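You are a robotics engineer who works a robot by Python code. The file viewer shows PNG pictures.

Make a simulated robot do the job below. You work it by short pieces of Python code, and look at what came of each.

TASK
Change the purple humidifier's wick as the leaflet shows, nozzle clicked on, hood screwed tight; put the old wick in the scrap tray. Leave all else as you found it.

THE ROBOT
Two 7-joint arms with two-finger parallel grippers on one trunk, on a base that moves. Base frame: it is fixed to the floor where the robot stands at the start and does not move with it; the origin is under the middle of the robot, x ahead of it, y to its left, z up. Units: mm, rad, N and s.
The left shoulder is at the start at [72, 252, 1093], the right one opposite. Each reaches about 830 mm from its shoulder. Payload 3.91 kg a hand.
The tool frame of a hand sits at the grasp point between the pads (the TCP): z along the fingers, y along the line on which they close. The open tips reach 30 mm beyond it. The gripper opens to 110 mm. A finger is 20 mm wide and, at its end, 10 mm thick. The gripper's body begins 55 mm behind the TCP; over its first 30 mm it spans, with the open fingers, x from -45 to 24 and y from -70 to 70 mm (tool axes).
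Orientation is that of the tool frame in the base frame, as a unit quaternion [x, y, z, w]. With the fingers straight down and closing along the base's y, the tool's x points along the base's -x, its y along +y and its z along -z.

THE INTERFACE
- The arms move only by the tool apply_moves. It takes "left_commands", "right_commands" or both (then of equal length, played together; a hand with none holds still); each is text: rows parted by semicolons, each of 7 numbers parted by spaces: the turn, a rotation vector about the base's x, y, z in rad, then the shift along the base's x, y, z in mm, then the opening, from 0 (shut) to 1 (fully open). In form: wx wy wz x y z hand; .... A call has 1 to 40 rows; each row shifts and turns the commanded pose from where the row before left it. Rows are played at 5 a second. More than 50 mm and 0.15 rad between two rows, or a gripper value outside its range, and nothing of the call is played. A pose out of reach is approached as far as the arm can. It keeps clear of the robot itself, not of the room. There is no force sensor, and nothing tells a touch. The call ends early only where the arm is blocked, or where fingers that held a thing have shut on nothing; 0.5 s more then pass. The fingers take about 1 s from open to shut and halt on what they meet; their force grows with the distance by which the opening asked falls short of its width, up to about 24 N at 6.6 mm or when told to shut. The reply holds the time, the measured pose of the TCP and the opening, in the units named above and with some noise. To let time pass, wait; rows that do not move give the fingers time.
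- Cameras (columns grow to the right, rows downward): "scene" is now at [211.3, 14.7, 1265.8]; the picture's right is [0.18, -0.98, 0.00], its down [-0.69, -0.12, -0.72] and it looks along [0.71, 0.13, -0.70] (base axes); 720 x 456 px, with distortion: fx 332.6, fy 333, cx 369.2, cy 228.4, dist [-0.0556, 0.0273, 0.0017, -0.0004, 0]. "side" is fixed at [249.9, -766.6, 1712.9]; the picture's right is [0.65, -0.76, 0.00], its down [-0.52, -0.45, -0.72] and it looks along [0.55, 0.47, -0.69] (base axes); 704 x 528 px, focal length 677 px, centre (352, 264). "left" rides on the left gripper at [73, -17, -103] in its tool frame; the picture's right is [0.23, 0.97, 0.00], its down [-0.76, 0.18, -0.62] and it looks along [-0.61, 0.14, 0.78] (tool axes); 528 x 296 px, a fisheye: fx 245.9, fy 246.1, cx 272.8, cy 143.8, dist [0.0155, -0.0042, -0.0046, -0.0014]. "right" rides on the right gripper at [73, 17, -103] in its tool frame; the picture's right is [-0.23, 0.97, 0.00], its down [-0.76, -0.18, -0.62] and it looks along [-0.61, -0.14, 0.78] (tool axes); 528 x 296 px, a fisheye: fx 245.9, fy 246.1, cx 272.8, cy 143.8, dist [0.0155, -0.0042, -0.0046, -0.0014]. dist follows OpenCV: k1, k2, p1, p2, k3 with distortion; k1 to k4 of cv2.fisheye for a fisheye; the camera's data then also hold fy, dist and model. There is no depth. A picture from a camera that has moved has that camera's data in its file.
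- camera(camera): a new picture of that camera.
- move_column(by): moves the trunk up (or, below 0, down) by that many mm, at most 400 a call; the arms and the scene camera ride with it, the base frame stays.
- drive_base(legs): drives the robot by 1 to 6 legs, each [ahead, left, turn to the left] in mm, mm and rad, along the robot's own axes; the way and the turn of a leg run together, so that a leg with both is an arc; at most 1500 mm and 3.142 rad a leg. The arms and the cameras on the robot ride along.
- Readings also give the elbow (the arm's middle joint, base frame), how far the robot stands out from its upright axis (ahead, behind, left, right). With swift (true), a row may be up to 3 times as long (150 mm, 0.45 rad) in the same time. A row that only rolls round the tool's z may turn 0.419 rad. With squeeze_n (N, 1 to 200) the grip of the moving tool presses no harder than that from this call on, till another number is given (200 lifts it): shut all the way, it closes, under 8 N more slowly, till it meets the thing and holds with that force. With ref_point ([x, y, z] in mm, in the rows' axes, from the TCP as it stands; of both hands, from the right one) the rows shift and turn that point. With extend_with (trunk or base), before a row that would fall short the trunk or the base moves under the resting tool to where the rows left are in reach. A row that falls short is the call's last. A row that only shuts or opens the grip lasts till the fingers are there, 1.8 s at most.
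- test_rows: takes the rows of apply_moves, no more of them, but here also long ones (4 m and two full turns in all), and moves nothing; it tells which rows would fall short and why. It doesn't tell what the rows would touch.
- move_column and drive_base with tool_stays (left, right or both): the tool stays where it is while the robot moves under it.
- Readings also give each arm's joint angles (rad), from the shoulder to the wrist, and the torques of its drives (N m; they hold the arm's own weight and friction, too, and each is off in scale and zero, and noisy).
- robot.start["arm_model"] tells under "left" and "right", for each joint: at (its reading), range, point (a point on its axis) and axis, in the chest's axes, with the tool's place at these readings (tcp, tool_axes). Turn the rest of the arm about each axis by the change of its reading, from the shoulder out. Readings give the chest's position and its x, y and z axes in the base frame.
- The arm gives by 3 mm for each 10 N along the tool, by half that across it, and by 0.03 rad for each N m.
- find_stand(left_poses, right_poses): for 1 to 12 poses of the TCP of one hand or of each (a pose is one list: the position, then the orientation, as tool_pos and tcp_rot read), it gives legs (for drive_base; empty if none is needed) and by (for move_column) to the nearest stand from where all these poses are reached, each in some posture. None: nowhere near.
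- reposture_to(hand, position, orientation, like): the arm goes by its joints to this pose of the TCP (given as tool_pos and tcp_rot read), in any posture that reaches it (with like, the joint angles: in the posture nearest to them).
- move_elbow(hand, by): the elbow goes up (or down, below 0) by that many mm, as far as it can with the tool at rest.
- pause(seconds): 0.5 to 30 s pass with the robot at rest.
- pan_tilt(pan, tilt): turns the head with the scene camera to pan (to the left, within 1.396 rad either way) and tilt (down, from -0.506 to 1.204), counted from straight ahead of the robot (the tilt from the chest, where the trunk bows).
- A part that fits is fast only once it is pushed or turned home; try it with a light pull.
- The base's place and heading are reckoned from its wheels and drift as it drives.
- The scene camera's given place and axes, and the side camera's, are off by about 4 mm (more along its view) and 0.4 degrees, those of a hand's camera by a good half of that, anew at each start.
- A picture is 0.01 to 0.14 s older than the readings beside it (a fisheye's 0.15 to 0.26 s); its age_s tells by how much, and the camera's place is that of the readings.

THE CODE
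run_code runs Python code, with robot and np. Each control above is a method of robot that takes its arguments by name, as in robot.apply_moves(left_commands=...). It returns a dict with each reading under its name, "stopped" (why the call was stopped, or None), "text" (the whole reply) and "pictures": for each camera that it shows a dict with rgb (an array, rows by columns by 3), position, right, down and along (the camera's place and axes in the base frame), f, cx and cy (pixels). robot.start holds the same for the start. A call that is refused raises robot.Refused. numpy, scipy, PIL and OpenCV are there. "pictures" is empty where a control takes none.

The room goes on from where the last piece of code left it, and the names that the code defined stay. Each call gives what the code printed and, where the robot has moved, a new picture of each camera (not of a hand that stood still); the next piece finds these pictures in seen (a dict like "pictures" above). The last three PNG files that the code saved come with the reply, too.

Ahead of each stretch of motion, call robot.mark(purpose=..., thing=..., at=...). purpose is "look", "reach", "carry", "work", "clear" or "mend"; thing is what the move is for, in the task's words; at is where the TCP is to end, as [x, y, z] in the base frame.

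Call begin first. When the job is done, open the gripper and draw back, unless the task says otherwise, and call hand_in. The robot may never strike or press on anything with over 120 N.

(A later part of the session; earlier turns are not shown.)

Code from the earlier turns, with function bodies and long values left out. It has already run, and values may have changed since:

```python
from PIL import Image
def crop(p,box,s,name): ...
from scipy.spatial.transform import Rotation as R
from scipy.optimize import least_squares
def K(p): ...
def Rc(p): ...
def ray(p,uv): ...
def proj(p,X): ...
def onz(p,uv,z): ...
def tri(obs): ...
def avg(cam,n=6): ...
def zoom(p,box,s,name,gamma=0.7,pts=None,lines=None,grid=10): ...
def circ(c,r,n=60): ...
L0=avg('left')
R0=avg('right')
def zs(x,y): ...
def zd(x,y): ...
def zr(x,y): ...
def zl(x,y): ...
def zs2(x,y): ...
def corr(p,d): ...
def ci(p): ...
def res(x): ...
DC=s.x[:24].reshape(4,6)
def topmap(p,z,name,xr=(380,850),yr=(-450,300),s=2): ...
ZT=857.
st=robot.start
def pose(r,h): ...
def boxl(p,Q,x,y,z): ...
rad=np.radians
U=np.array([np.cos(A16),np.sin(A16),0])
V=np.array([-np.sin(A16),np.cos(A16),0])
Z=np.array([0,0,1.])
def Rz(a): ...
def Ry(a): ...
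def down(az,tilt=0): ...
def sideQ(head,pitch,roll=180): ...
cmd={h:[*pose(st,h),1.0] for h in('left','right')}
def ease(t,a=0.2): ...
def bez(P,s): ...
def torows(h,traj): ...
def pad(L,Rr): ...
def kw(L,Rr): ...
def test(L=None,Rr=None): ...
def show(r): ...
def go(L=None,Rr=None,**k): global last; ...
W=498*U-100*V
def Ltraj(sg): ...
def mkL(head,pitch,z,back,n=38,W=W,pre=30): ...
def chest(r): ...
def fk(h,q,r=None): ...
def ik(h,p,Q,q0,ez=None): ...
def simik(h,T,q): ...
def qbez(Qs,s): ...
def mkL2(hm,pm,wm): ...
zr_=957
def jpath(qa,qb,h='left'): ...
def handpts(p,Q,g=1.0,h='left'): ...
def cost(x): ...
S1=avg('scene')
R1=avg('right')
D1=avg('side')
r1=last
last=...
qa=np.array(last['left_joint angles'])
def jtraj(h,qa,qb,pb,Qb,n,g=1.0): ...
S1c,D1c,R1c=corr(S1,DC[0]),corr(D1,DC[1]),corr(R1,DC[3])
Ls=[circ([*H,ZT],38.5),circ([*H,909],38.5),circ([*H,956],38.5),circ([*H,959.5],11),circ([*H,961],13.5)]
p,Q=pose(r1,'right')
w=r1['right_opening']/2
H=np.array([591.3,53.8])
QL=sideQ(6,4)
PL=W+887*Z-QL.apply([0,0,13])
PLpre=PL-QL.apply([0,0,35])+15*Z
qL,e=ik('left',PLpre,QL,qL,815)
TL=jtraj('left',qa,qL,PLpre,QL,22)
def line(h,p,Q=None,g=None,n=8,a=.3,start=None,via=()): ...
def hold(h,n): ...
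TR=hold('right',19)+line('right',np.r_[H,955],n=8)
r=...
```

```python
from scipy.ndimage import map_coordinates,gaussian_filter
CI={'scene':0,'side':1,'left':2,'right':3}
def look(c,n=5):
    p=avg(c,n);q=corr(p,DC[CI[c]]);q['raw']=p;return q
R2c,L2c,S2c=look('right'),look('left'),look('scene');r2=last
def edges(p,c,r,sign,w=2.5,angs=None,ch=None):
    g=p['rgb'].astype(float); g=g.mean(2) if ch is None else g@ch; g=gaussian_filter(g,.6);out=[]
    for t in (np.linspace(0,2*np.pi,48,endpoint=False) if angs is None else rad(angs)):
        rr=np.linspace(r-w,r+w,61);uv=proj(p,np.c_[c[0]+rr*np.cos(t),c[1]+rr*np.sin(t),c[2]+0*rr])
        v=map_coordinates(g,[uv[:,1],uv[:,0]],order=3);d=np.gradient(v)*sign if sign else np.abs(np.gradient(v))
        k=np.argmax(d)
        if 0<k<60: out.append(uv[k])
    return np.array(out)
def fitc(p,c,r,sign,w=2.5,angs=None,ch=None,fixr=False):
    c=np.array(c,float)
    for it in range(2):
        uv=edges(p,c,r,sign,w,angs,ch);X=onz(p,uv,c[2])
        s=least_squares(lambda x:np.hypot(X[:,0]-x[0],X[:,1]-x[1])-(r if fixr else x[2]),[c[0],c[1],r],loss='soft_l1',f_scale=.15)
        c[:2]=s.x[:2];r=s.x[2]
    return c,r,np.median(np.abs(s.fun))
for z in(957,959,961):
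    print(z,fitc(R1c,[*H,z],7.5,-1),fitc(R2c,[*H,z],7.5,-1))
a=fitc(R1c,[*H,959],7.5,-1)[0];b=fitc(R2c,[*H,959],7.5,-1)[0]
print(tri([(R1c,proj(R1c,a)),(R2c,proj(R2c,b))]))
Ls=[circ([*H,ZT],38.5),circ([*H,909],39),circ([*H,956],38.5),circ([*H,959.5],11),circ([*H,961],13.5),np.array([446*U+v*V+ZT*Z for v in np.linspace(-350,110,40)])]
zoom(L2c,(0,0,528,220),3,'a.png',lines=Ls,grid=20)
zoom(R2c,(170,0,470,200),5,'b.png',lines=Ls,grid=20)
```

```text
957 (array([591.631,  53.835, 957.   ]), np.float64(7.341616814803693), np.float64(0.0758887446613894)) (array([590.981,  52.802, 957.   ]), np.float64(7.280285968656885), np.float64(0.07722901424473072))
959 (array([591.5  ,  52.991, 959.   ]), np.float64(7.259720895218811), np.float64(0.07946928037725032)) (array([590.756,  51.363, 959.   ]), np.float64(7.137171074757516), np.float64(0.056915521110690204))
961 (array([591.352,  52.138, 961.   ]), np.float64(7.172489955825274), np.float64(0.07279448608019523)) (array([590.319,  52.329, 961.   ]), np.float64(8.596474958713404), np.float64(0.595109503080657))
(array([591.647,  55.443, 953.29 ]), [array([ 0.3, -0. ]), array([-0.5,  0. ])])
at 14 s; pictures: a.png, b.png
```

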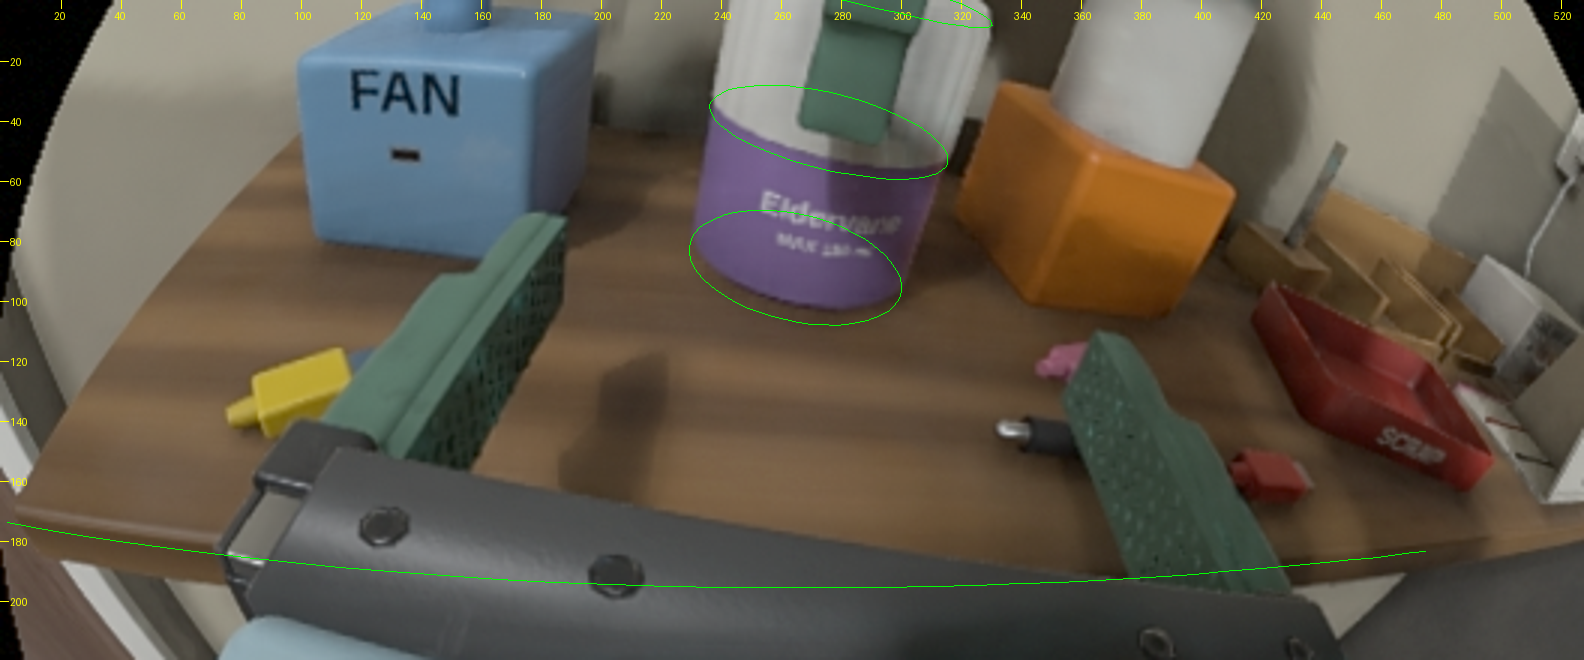

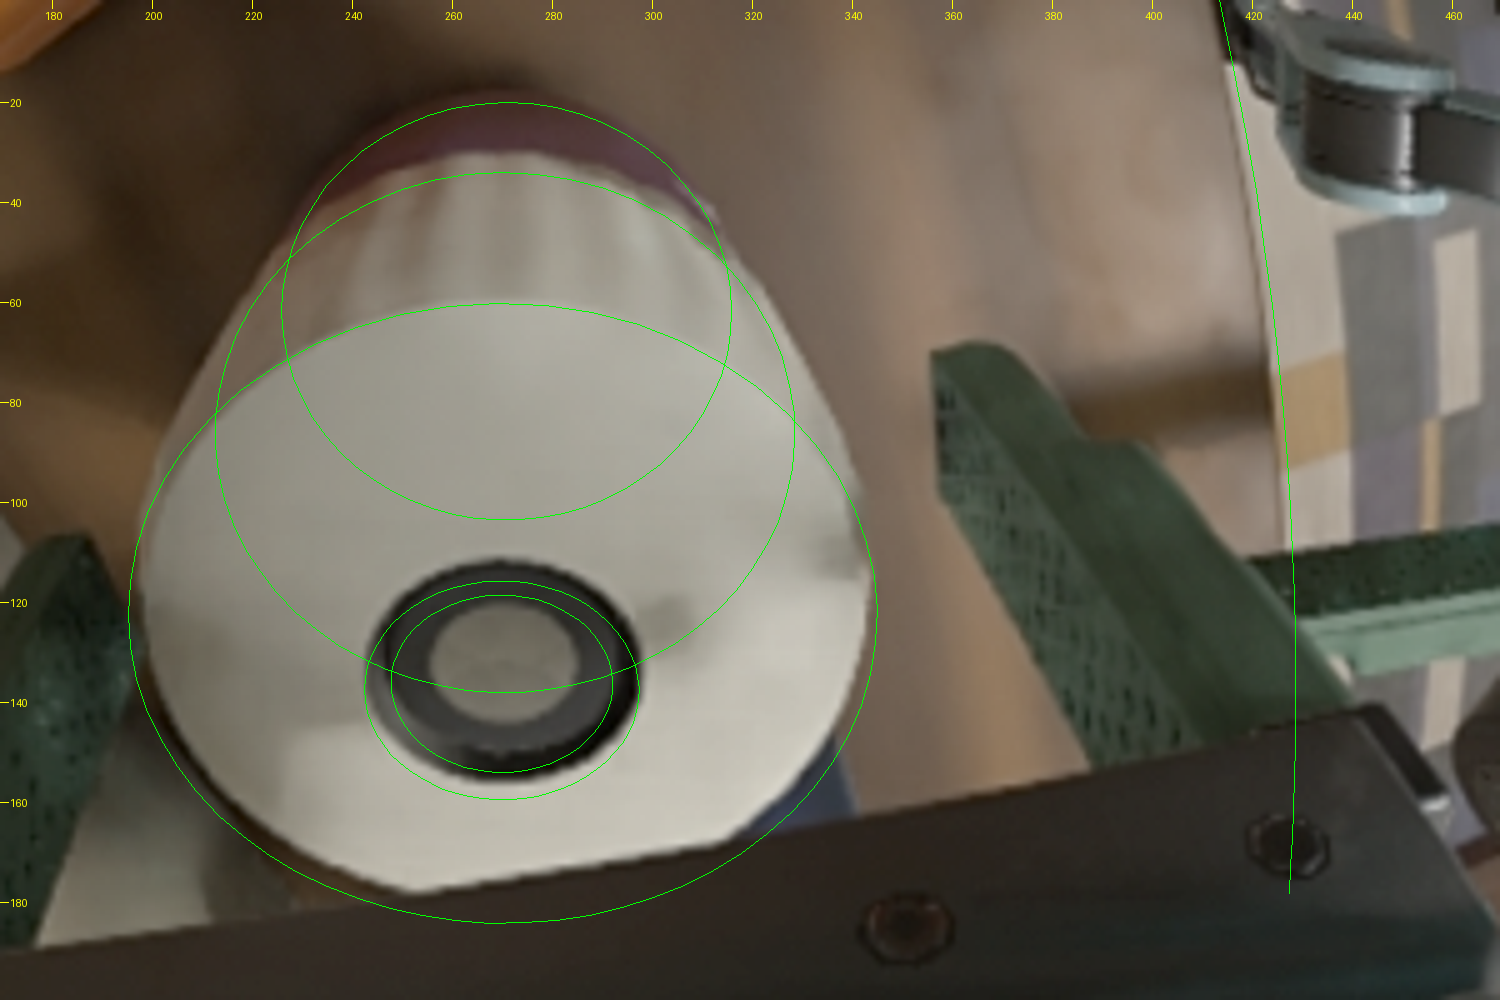

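```python
def fingers(r,h,z1=0):
    p,Q=pose(r,h);w=r[h+'_opening']/2
    return boxl(p,Q,(-10,10),(w,w+10),(30,z1))+boxl(p,Q,(-10,10),(-w,-w-10),(30,z1))
Ls=fingers(r2,'left')+fingers(r2,'right')
zoom(L2c,(150,0,410,160),6,'a.png',lines=Ls+[circ([*H,909],39)],gamma=.55)
zoom(S2c,(310,180,470,340),8,'b.png',lines=Ls+[circ([*H,909],39)],gamma=.55)
print(R2c['raw']['position'],pose(r2,'right')[1].inv().apply(R2c['raw']['position']-pose(r2,'right')[0]),pose(r1,'right')[1].inv().apply(R1['position']-pose(r1,'right')[0]),pose(st,'right')[1].inv().apply(R0['position']-pose(st,'right')[0]))
print(robot.camera(camera='right').keys())
print([robot.camera(camera='right')['pictures']['right']['position'] for i in range(4)])
```

```text
[ 581.   -20.6 1056.6] [  74.47    16.444 -103.075] [  73.891   16.191 -103.577] [  73.    17.6 -102.4]
dict_keys(['stopped', 'text', 'taken', 'pictures'])
[array([ 581. ,  -20.6, 1056.6]), array([ 581. ,  -20.6, 1056.6]), array([ 581. ,  -20.6, 1056.6]), array([ 581. ,  -20.6, 1056.6])]
at 14 s; pictures: a.png, b.png
```

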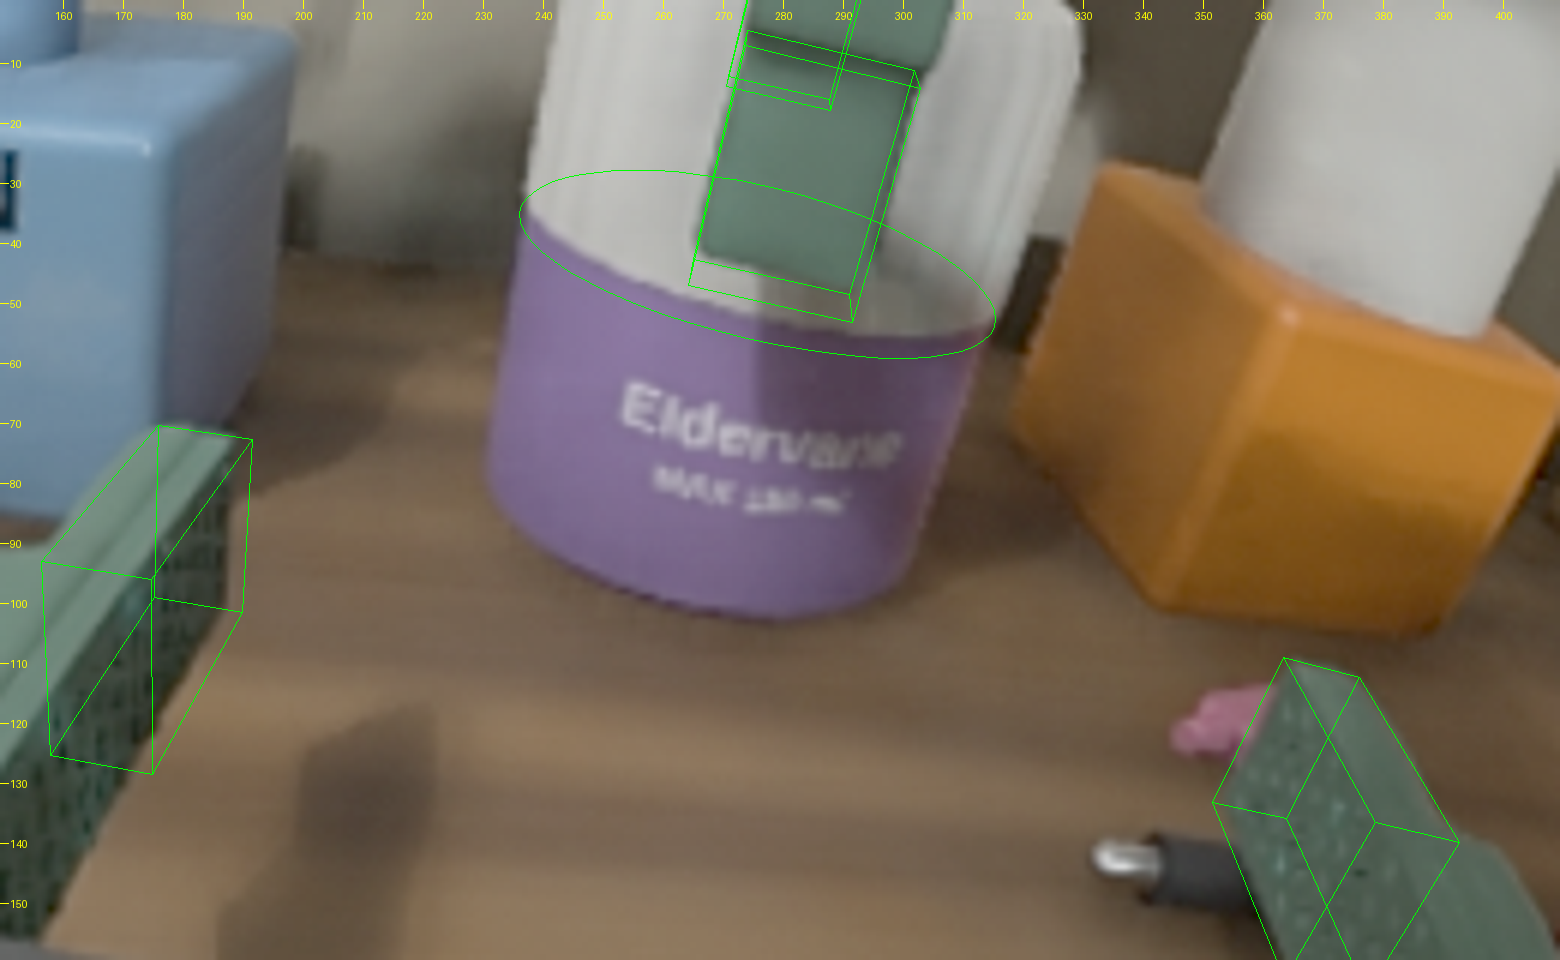

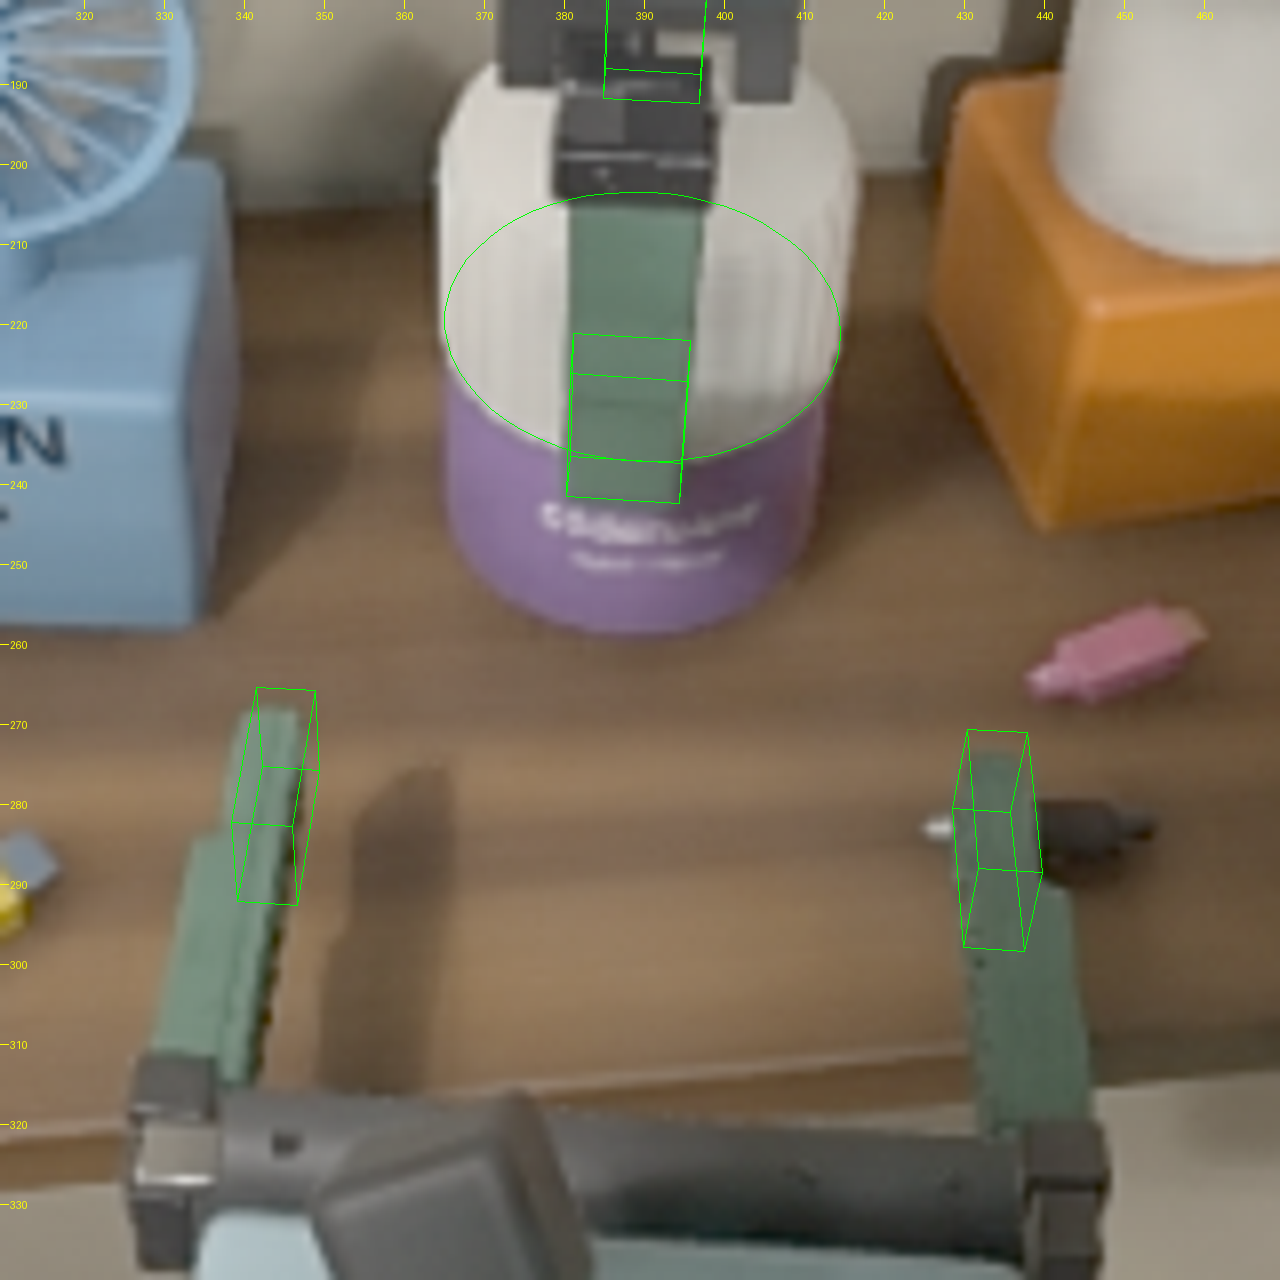

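```python
def grip(h,g,start=None):
    p,Q,_=start or cmd[h];return [(p,Q,g)]
robot.mark(purpose='reach',thing="purple humidifier's hood",at=[591,54,955])
r=go(None,grip('right',0))
if 70<r['right_opening']<82:
    robot.mark(purpose='carry',thing='purple humidifier',at=(W+955*Z).round().tolist())
    p0=cmd['right'][0];p1=W+954.7*Z
    TR=line('right',p1,n=14,a=.35,via=[p0+14*Z,p0+12*Z,p1+12*Z,p1+14*Z])
    PL=W+889*Z-QL.apply([0,0,13])
    r=go(hold('left',5)+line('left',PL,n=9),TR)
```

```text
left [459.4  37.3 906.3] err [ 0.895 -0.603  0.952] rot [ 0.001  0.004 -0.   ] open 109.9 
   q [0.827, 0.157, -1.087, 2.173, -1.011, -1.459, -2.155] tq [8.09, -4.19, 3.39, 5.97, -0.93, 0.57, -0.06]
right [590.5  54.9 953.4] err [-0.8  1.1 -1.6] rot [-0.001  0.001  0.005] open 76.4 
   q [2.377, -0.147, -1.953, 0.873, -1.084, 1.442, 2.414] tq [20.78, 1.18, 7.06, -2.71, 0.17, 0.17, 0.07]
t 15.1 stopped None chest [55.4, 0.8, 1102.9]
left [492.   40.4 891.5] err [-1.228 -1.153  1.593] rot [0.001 0.002 0.   ] open 109.9 
   q [0.869, 0.173, -1.049, 2.072, -0.96, -1.395, -2.084] tq [9.47, -4.06, 4.07, 6.12, -0.93, 0.52, -0.08]
right [507.9  45.4 965.9] err [ 1.775  2.492 11.2  ] rot [ 0.    -0.006  0.003] open 76.4 
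   q [2.508, 0.021, -1.932, 1.388, -1.094, 1.326, 2.714] tq [9.42, -0.97, 2.17, 1.15, 0.62, 0.54, 0.16]
t 18.1 stopped None chest [53.5, 0.6, 1103.7]
at 18 s; pictures: scene, right, left, side
```

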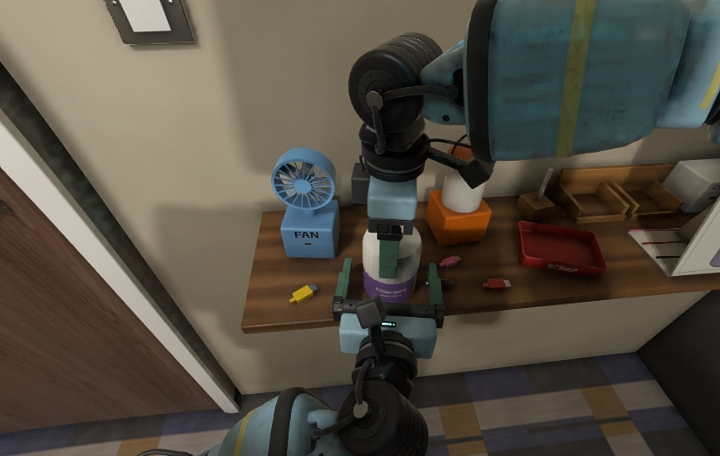

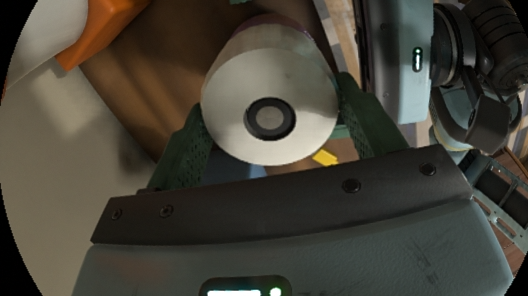

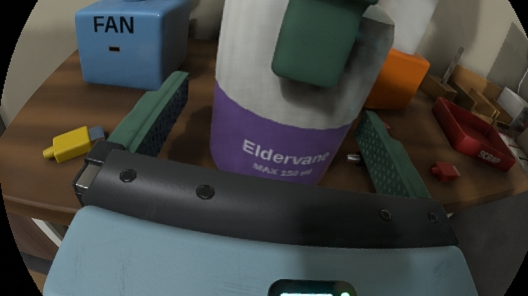

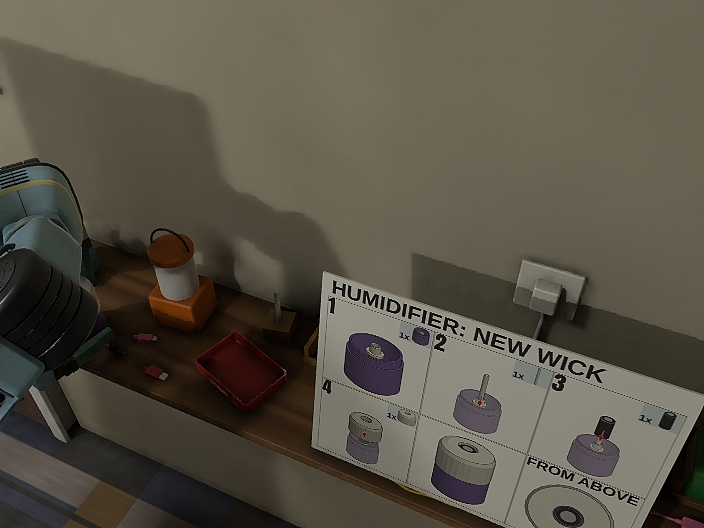

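```python
R3c,L3c,S3c=look('right'),look('left'),look('scene');r3=last
print(last['text'])
for z in(953,956,959,962): print(z,fitc(R3c,onz(R3c,np.array([270,116.]),z),7.3,-1,w=2))
c=onz(R3c,np.array([270,116.]),957)[:2]
Ls=[circ([*c,860],38.5),circ([*c,910],39),circ([*c,956],38.5),circ([*c,957],7.3)]
zoom(L3c,(100,0,450,220),4.5,'a.png',lines=Ls+fingers(r3,'right'),grid=20)
zoom(R3c,(170,0,470,200),5,'b.png',lines=Ls,grid=20)
zoom(S3c,(310,180,470,340),8,'c.png',lines=Ls+fingers(r3,'right'),gamma=.55)
```

```text
time_s: 18.1
left_tool_pos: [492.0, 40.4, 891.5]
left_tcp_rot: [0.731, 0.038, 0.68, -0.036]
left_opening: 109.9
left_joint angles: [0.869, 0.173, -1.049, 2.072, -0.96, -1.395, -2.084]
left_joint torques: [9.47, -4.06, 4.07, 6.12, -0.93, 0.52, -0.08]
left_elbow: [196.9, 284.4, 784.9]
right_tool_pos: [507.9, 45.4, 965.9]
right_tcp_rot: [0.738, -0.674, 0.002, -0.002]
right_opening: 76.4
right_joint angles: [2.508, 0.021, -1.932, 1.388, -1.094, 1.326, 2.714]
right_joint torques: [9.42, -0.97, 2.17, 1.15, 0.62, 0.54, 0.16]
right_elbow: [382.1, -230.0, 1216.4]
left joints allow a turn about the tool's z of: [1.745, -2.269]
right joints allow a turn about the tool's z of: [0.524, -5.76]
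trunk travel left (down, up): [-357.0, 157.0]
robot x, y, heading: [-0.3, -1.1, -0.005]
stands out: [565.0, 305.0, 358.0, 316.0]
chest position: [53.5, 0.6, 1103.7]
chest axes: [[0.8639, 0.0, -0.5036], [-0.0001, 1.0, -0.0001], [0.5036, 0.0001, 0.8639]]
head pan, tilt: [0.178, 0.771]
953 (array([508.503,  45.13 , 953.   ]), np.float64(7.709358812279251), np.float64(0.056250557371617216))
956 (array([508.175,  43.232, 956.   ]), np.float64(7.513789648596855), np.float64(0.05260877830152255))
959 (array([507.837,  41.343, 959.   ]), np.float64(7.311218569160426), np.float64(0.009393784816340123))
962 (array([507.503,  39.454, 962.   ]), np.float64(7.114531574090097), np.float64(0.053896348886316225))
at 18 s; pictures: a.png, b.png, c.png
```

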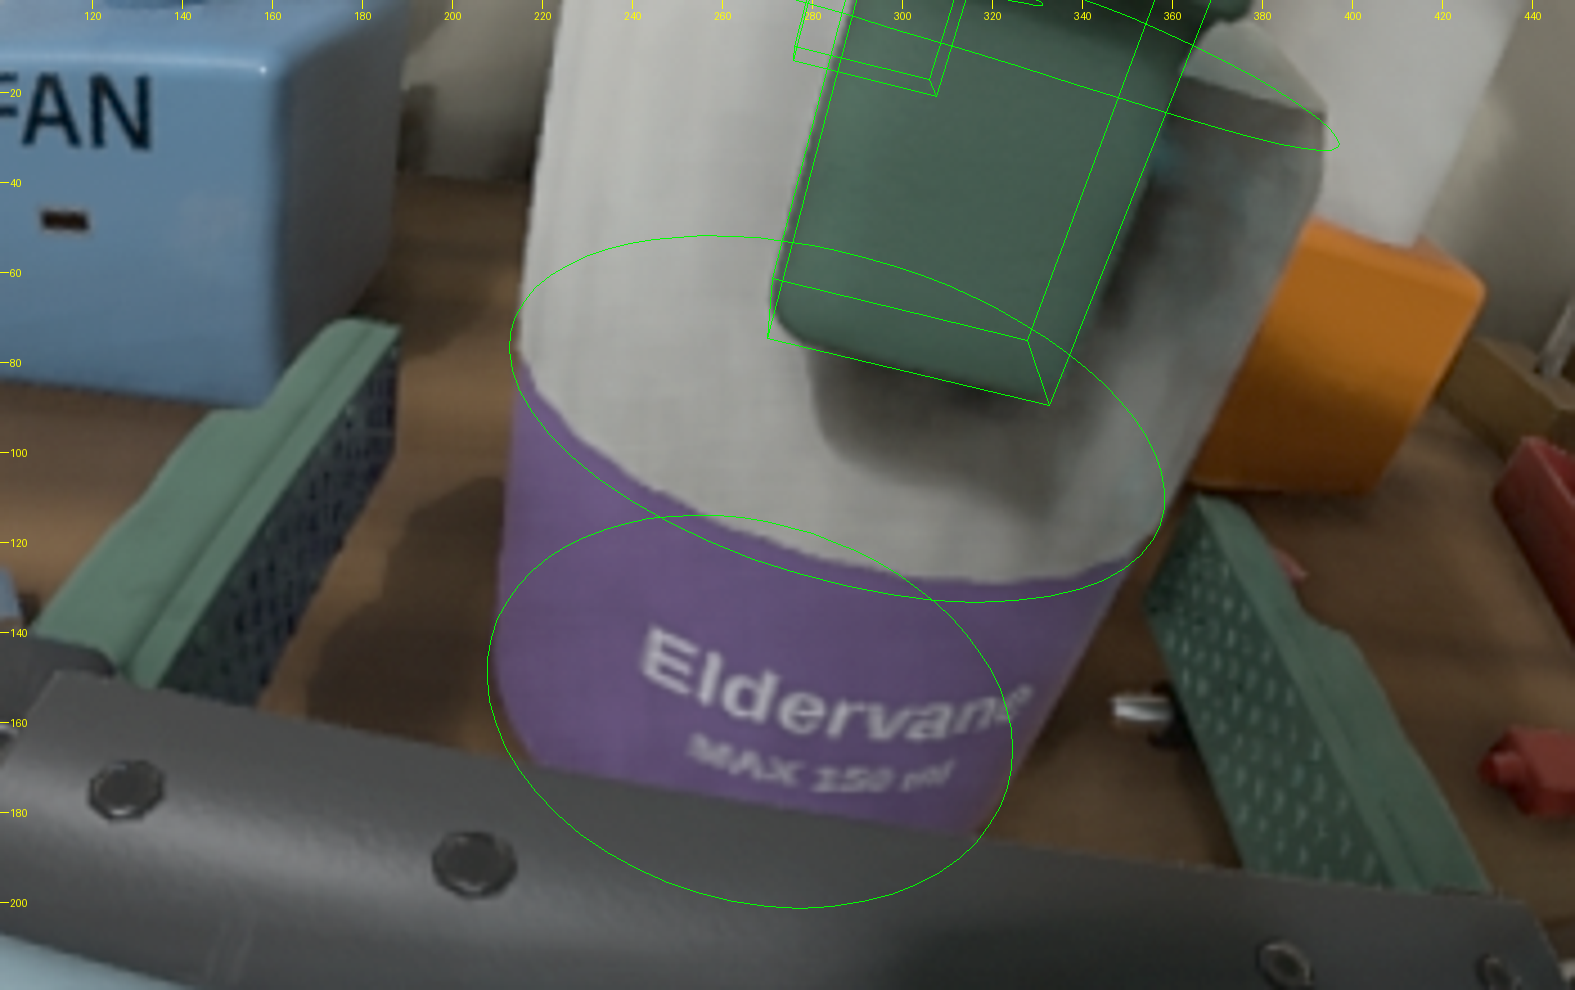

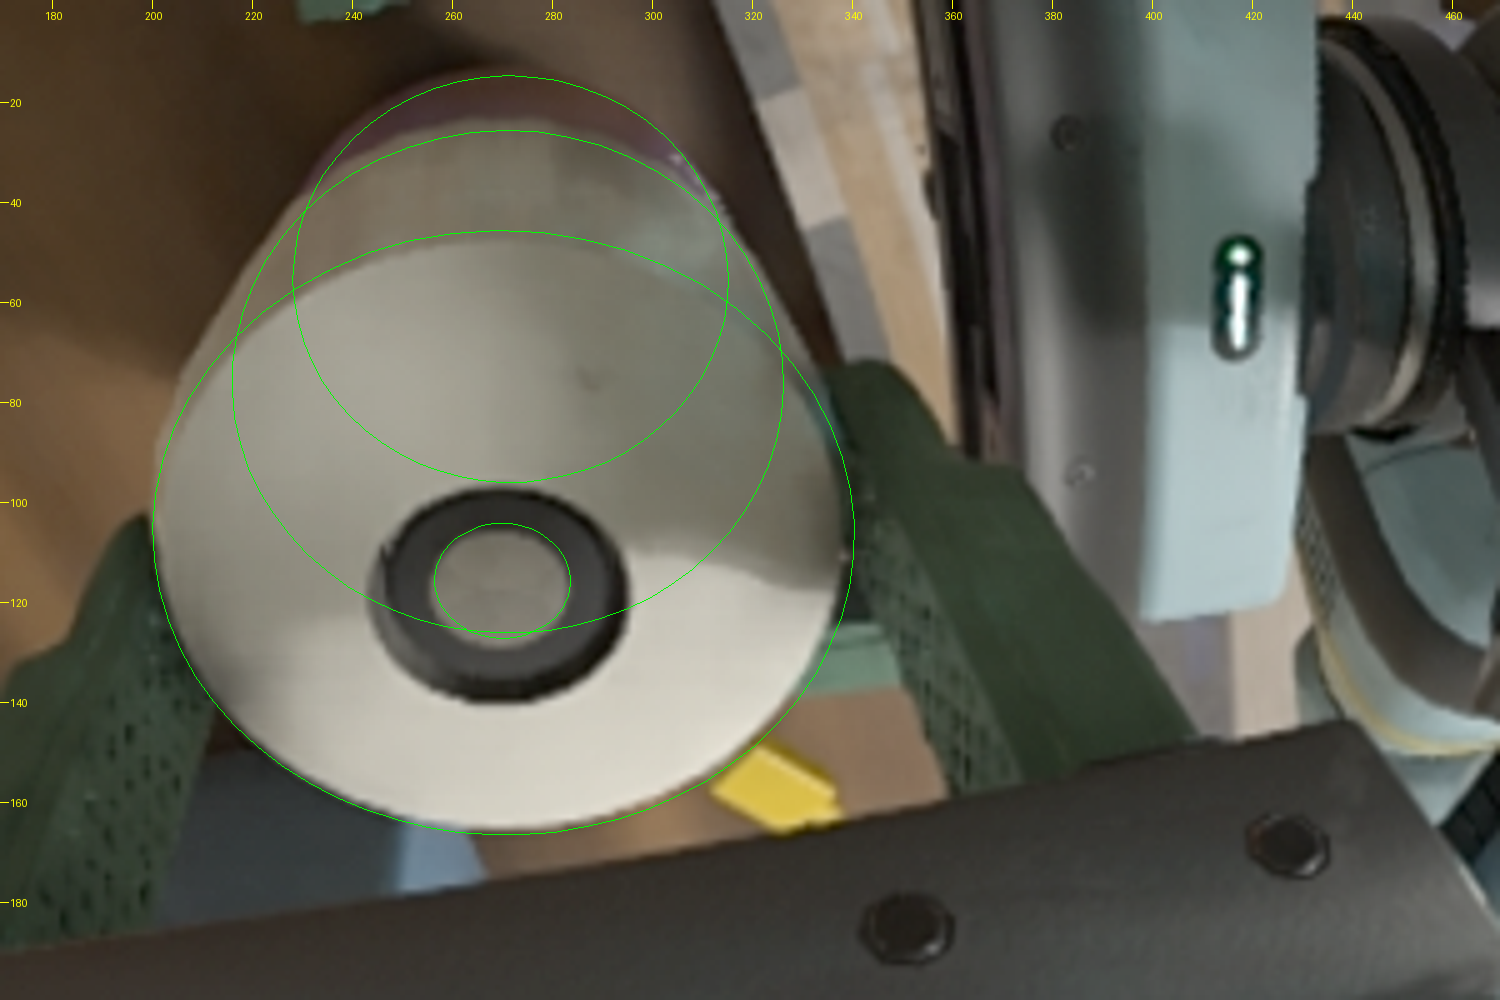

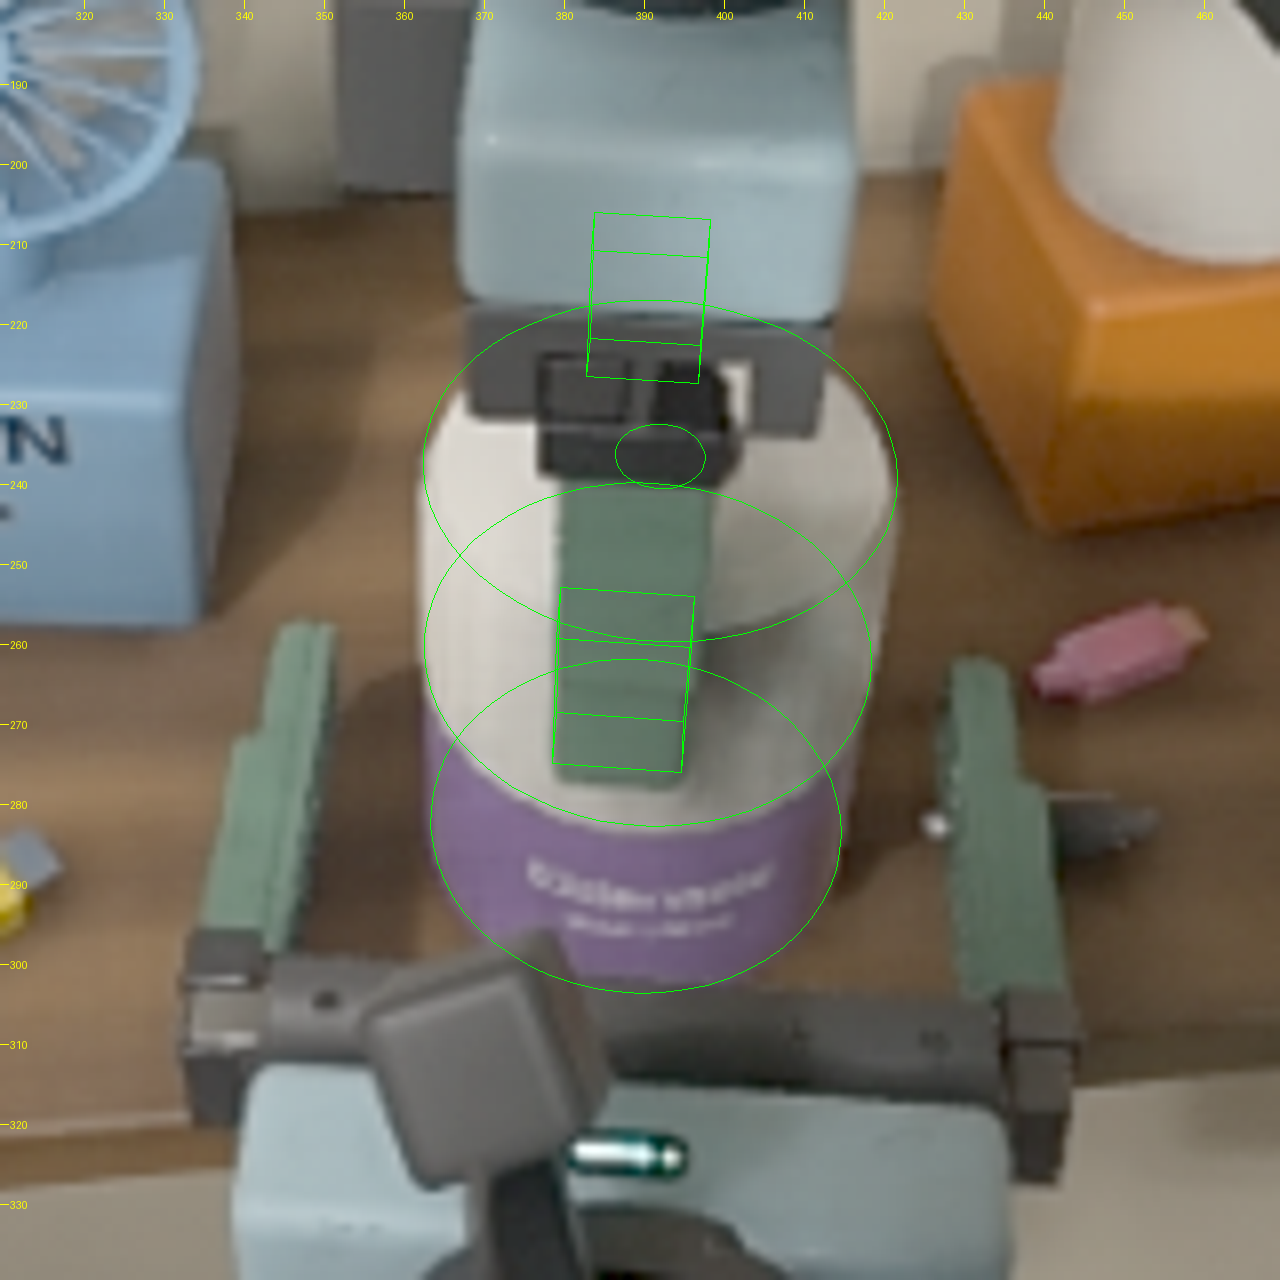

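```python
MOUNT={}
for h,ps in(('right',[(R0,st),(R1,r1),(R2c['raw'],r2),(R3c['raw'],r3)]),('left',[(L0,st),(L2c['raw'],r2),(L3c['raw'],r3)])):
    o=[pose(r,h)[1].inv().apply(p['position']-pose(r,h)[0]) for p,r in ps];print(np.array(o))
    Rm=R.concatenate([pose(r,h)[1].inv()*R.from_matrix(Rc(p).T) for p,r in ps]).mean()
    MOUNT[h]=(np.array([73.2,16.9 if h=='right' else -16.9,-102.8]),Rm);print(Rm.as_matrix().T)
def tcp(p,h):
    p=p.get('raw',p);Q=R.from_matrix(Rc(p).T)*MOUNT[h][1].inv();return p['position']-Q.apply(MOUNT[h][0]),Q
print(tcp(R2c,'right')[0],tcp(R3c,'right')[0],tcp(L3c,'left')[0])
for r in (r1,r2,r3): print(fk('right',r['right_joint angles'],r)[0],r['right_tool_pos'],list(r['pictures']))
def greg(h,r):
    p,Q,pts,ax=fk(h,r[h+'_joint angles'],r);cols=[]
    for X,k in((pts[3],3),(pts[5],5),(p,7)):
        cols.append([np.cross(X-pts[i],Z)@ax[i]/1000 if i<k else 0 for i in range(7)])
    return np.array(cols).T
A=np.vstack([greg('right',r) for r in(st,r1,r2)]);b=np.concatenate([r['right_joint torques'] for r in(st,r1,r2)])
mg=np.linalg.lstsq(A,b,rcond=None)[0];print(mg,(A@mg-b).reshape(-1,7))
print('resid',r3['right_joint torques']-greg('right',r3)@mg,'per N up',-greg('right',r3)[:,2])
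```

```text
[[  73.      17.6   -102.4  ]
 [  73.891   16.191 -103.577]
 [  74.47    16.444 -103.075]
 [  73.905   17.373 -103.281]]
[[-0.227  0.974 -0.   ]
 [-0.761 -0.178 -0.623]
 [-0.607 -0.141  0.782]]
[[  73.2    -17.003 -101.466]
 [  71.108  -18.261 -102.939]
 [  69.133  -18.292 -102.987]]
[[ 0.227  0.974 -0.   ]
 [-0.763  0.178 -0.622]
 [-0.606  0.141  0.783]]
[591.071  53.885 953.827] [507.613  44.589 966.344] [491.313  41.686 887.385]
[ 590.489   55.508 1025.323] [589.8, 54.1, 1025.6] []
[591.51  55.83 955.14] [590.5, 54.9, 953.4] []
[507.018  45.754 966.641] [507.9, 45.4, 965.9] []
[  25.331 -651.606  677.072] [[ 0.125  0.89  -1.149 -1.126 -0.061  0.037 -0.06 ]
 [-0.302  1.153 -0.601 -1.     0.186 -0.002 -0.04 ]
 [ 0.273  0.701 -0.693 -0.72   0.188 -0.042 -0.17 ]]
resid [-10.118  -4.306  -5.926   5.16    1.076   1.01    0.16 ] per N up [-0.436 -0.118 -0.282  0.146  0.001  0.001  0.   ]
at 18 s; pictures: none, as the robot has not moved
```

```python
PL=PL+[2,-1.6,1]
robot.mark(purpose='reach',thing="purple humidifier's tank",at=PL.round().tolist())
TL=line('left',PL,g=.85,n=3);TL+=grip('left',0,TL[-1])
r=go(TL,line('right',np.array([507.3,44.3,966.8]),n=3))
R4c,L4c=look('right'),look('left');r4=r
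print(tcp(R4c,'right')[0],tcp(L4c,'left')[0])
print('resid',r['right_joint torques']-greg('right',r)@mg)
for z in(956,959): print(z,fitc(R4c,onz(R4c,np.array([270,116.]),z),7.3,-1,w=2))
```

```text
left [495.1  39.7 891.3] err [-0.128 -0.253  0.393] rot [-0.    -0.     0.004] open 75.1 
   q [0.874, 0.168, -1.045, 2.065, -0.96, -1.395, -2.082] tq [9.57, -4.85, 3.04, 6.04, -0.82, 0.94, -0.07]
right [507.2  45.3 966.9] err [-0.1  1.   0.1] rot [-0.006  0.003  0.006] open 76.4 
   q [2.512, 0.017, -1.93, 1.384, -1.089, 1.337, 2.71] tq [19.97, 0.65, 10.14, -2.53, 0.5, -0.39, 0.15]
t 19.7 stopped None chest [55.9, 0.4, 1103.7]
[507.352  44.024 967.788] [494.647  38.949 889.035]
resid [ 0.956 -2.377  2.893  0.997  0.786 -0.933  0.15 ]
956 (array([507.934,  43.454, 956.   ]), np.float64(7.580468144234894), np.float64(0.0630470619140917))
959 (array([507.629,  41.596, 959.   ]), np.float64(7.386482993724132), np.float64(0.05429926661631246))
at 20 s; pictures: scene, left, side
```

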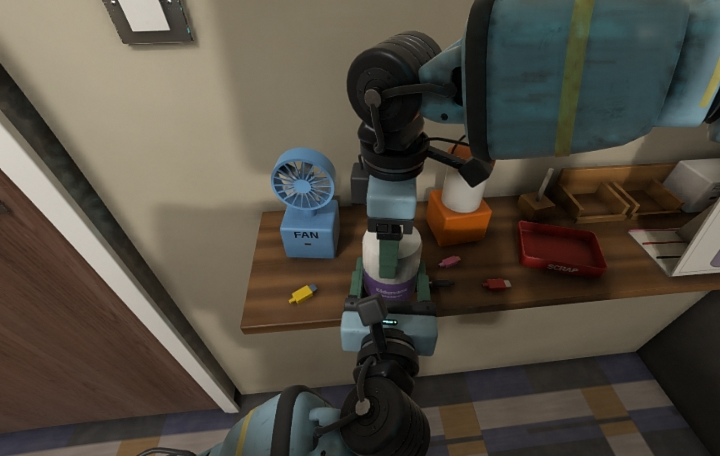

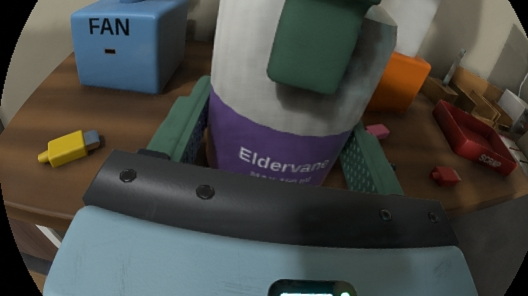

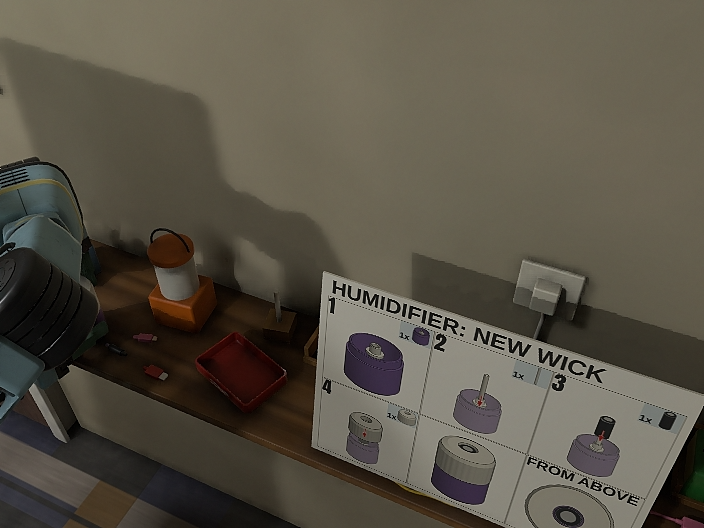

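```python
def turn(deg,dz,ecc=(0,0),step=.145,start=None,g=None):
    p0,Q0,g0=start or cmd['right'];n=int(np.ceil(abs(rad(deg))/step));e=np.array([*ecc,0.]);c=p0+Q0.apply(e);T=[]
    for i in range(1,n+1):
        Q=Rz(deg*i/n)*Q0;T.append((c-Q.apply(e)+dz*i/n*Z,Q,g0 if g is None else g))
    return T
def status():
    Rr,Lc=look('right',3),look('left',3)
    pr,Qr=tcp(Rr,'right');pl,Ql=tcp(Lc,'left')
    print('R true',pr,'-cmd',pr-cmd['right'][0],(Qr*cmd['right'][1].inv()).as_rotvec(),'| L true',pl,(Ql*cmd['left'][1].inv()).as_rotvec())
    print('resid',last['right_joint torques']-greg('right',last)@mg)
    return Rr,Lc
robot.mark(purpose='work',thing='hood',at=[507,43,968])
r=go(None,turn(90,0.8,(1.5,0)))
R5c,L5c=status()
def side_by(ps,box,s,name,gamma=.7):
    ims=[Image.fromarray((255*(p['rgb']/255.)**gamma).astype(np.uint8)).crop(box) for p in ps]
    ims=[i.resize((int(i.width*s),int(i.height*s)),Image.BICUBIC) for i in ims]
    Image.fromarray(np.hstack([np.array(i) for i in ims])).save(name)
side_by([L4c,L5c],(190,0,410,200),3.5,'a.png');side_by([R4c,R5c],(170,0,390,200),3.5,'b.png')
```

```text
left [496.4  39.8 890.8] err [ 1.172 -0.153 -0.107] rot [-0.003 -0.002  0.004] open 75.1 
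   q [0.874, 0.168, -1.044, 2.061, -0.962, -1.395, -2.079] tq [8.97, -5.3, 1.63, 6.38, -0.6, 1.46, -0.24]
right [504.7  41.2 966.5] err [-1.236 -1.475 -1.1  ] rot [-0.006  0.004  0.007] open 76.4 
   q [2.402, 0.061, -1.775, 1.403, -1.241, 1.454, 1.196] tq [19.79, 0.12, 10.55, -1.96, -0.04, -1.42, 0.04]
t 22.5 stopped None chest [55.8, 0.3, 1103.5]
R true [503.798  40.418 967.286] -cmd [-2.138 -2.257 -0.314] [-0.005  0.003  0.008] | L true [496.765  40.485 889.724] [-0.005  0.003  0.007]
resid [ 0.832 -1.913  2.873  0.363  0.034 -2.343  0.04 ]
at 22 s; pictures: scene, right, side, a.png, b.png
```

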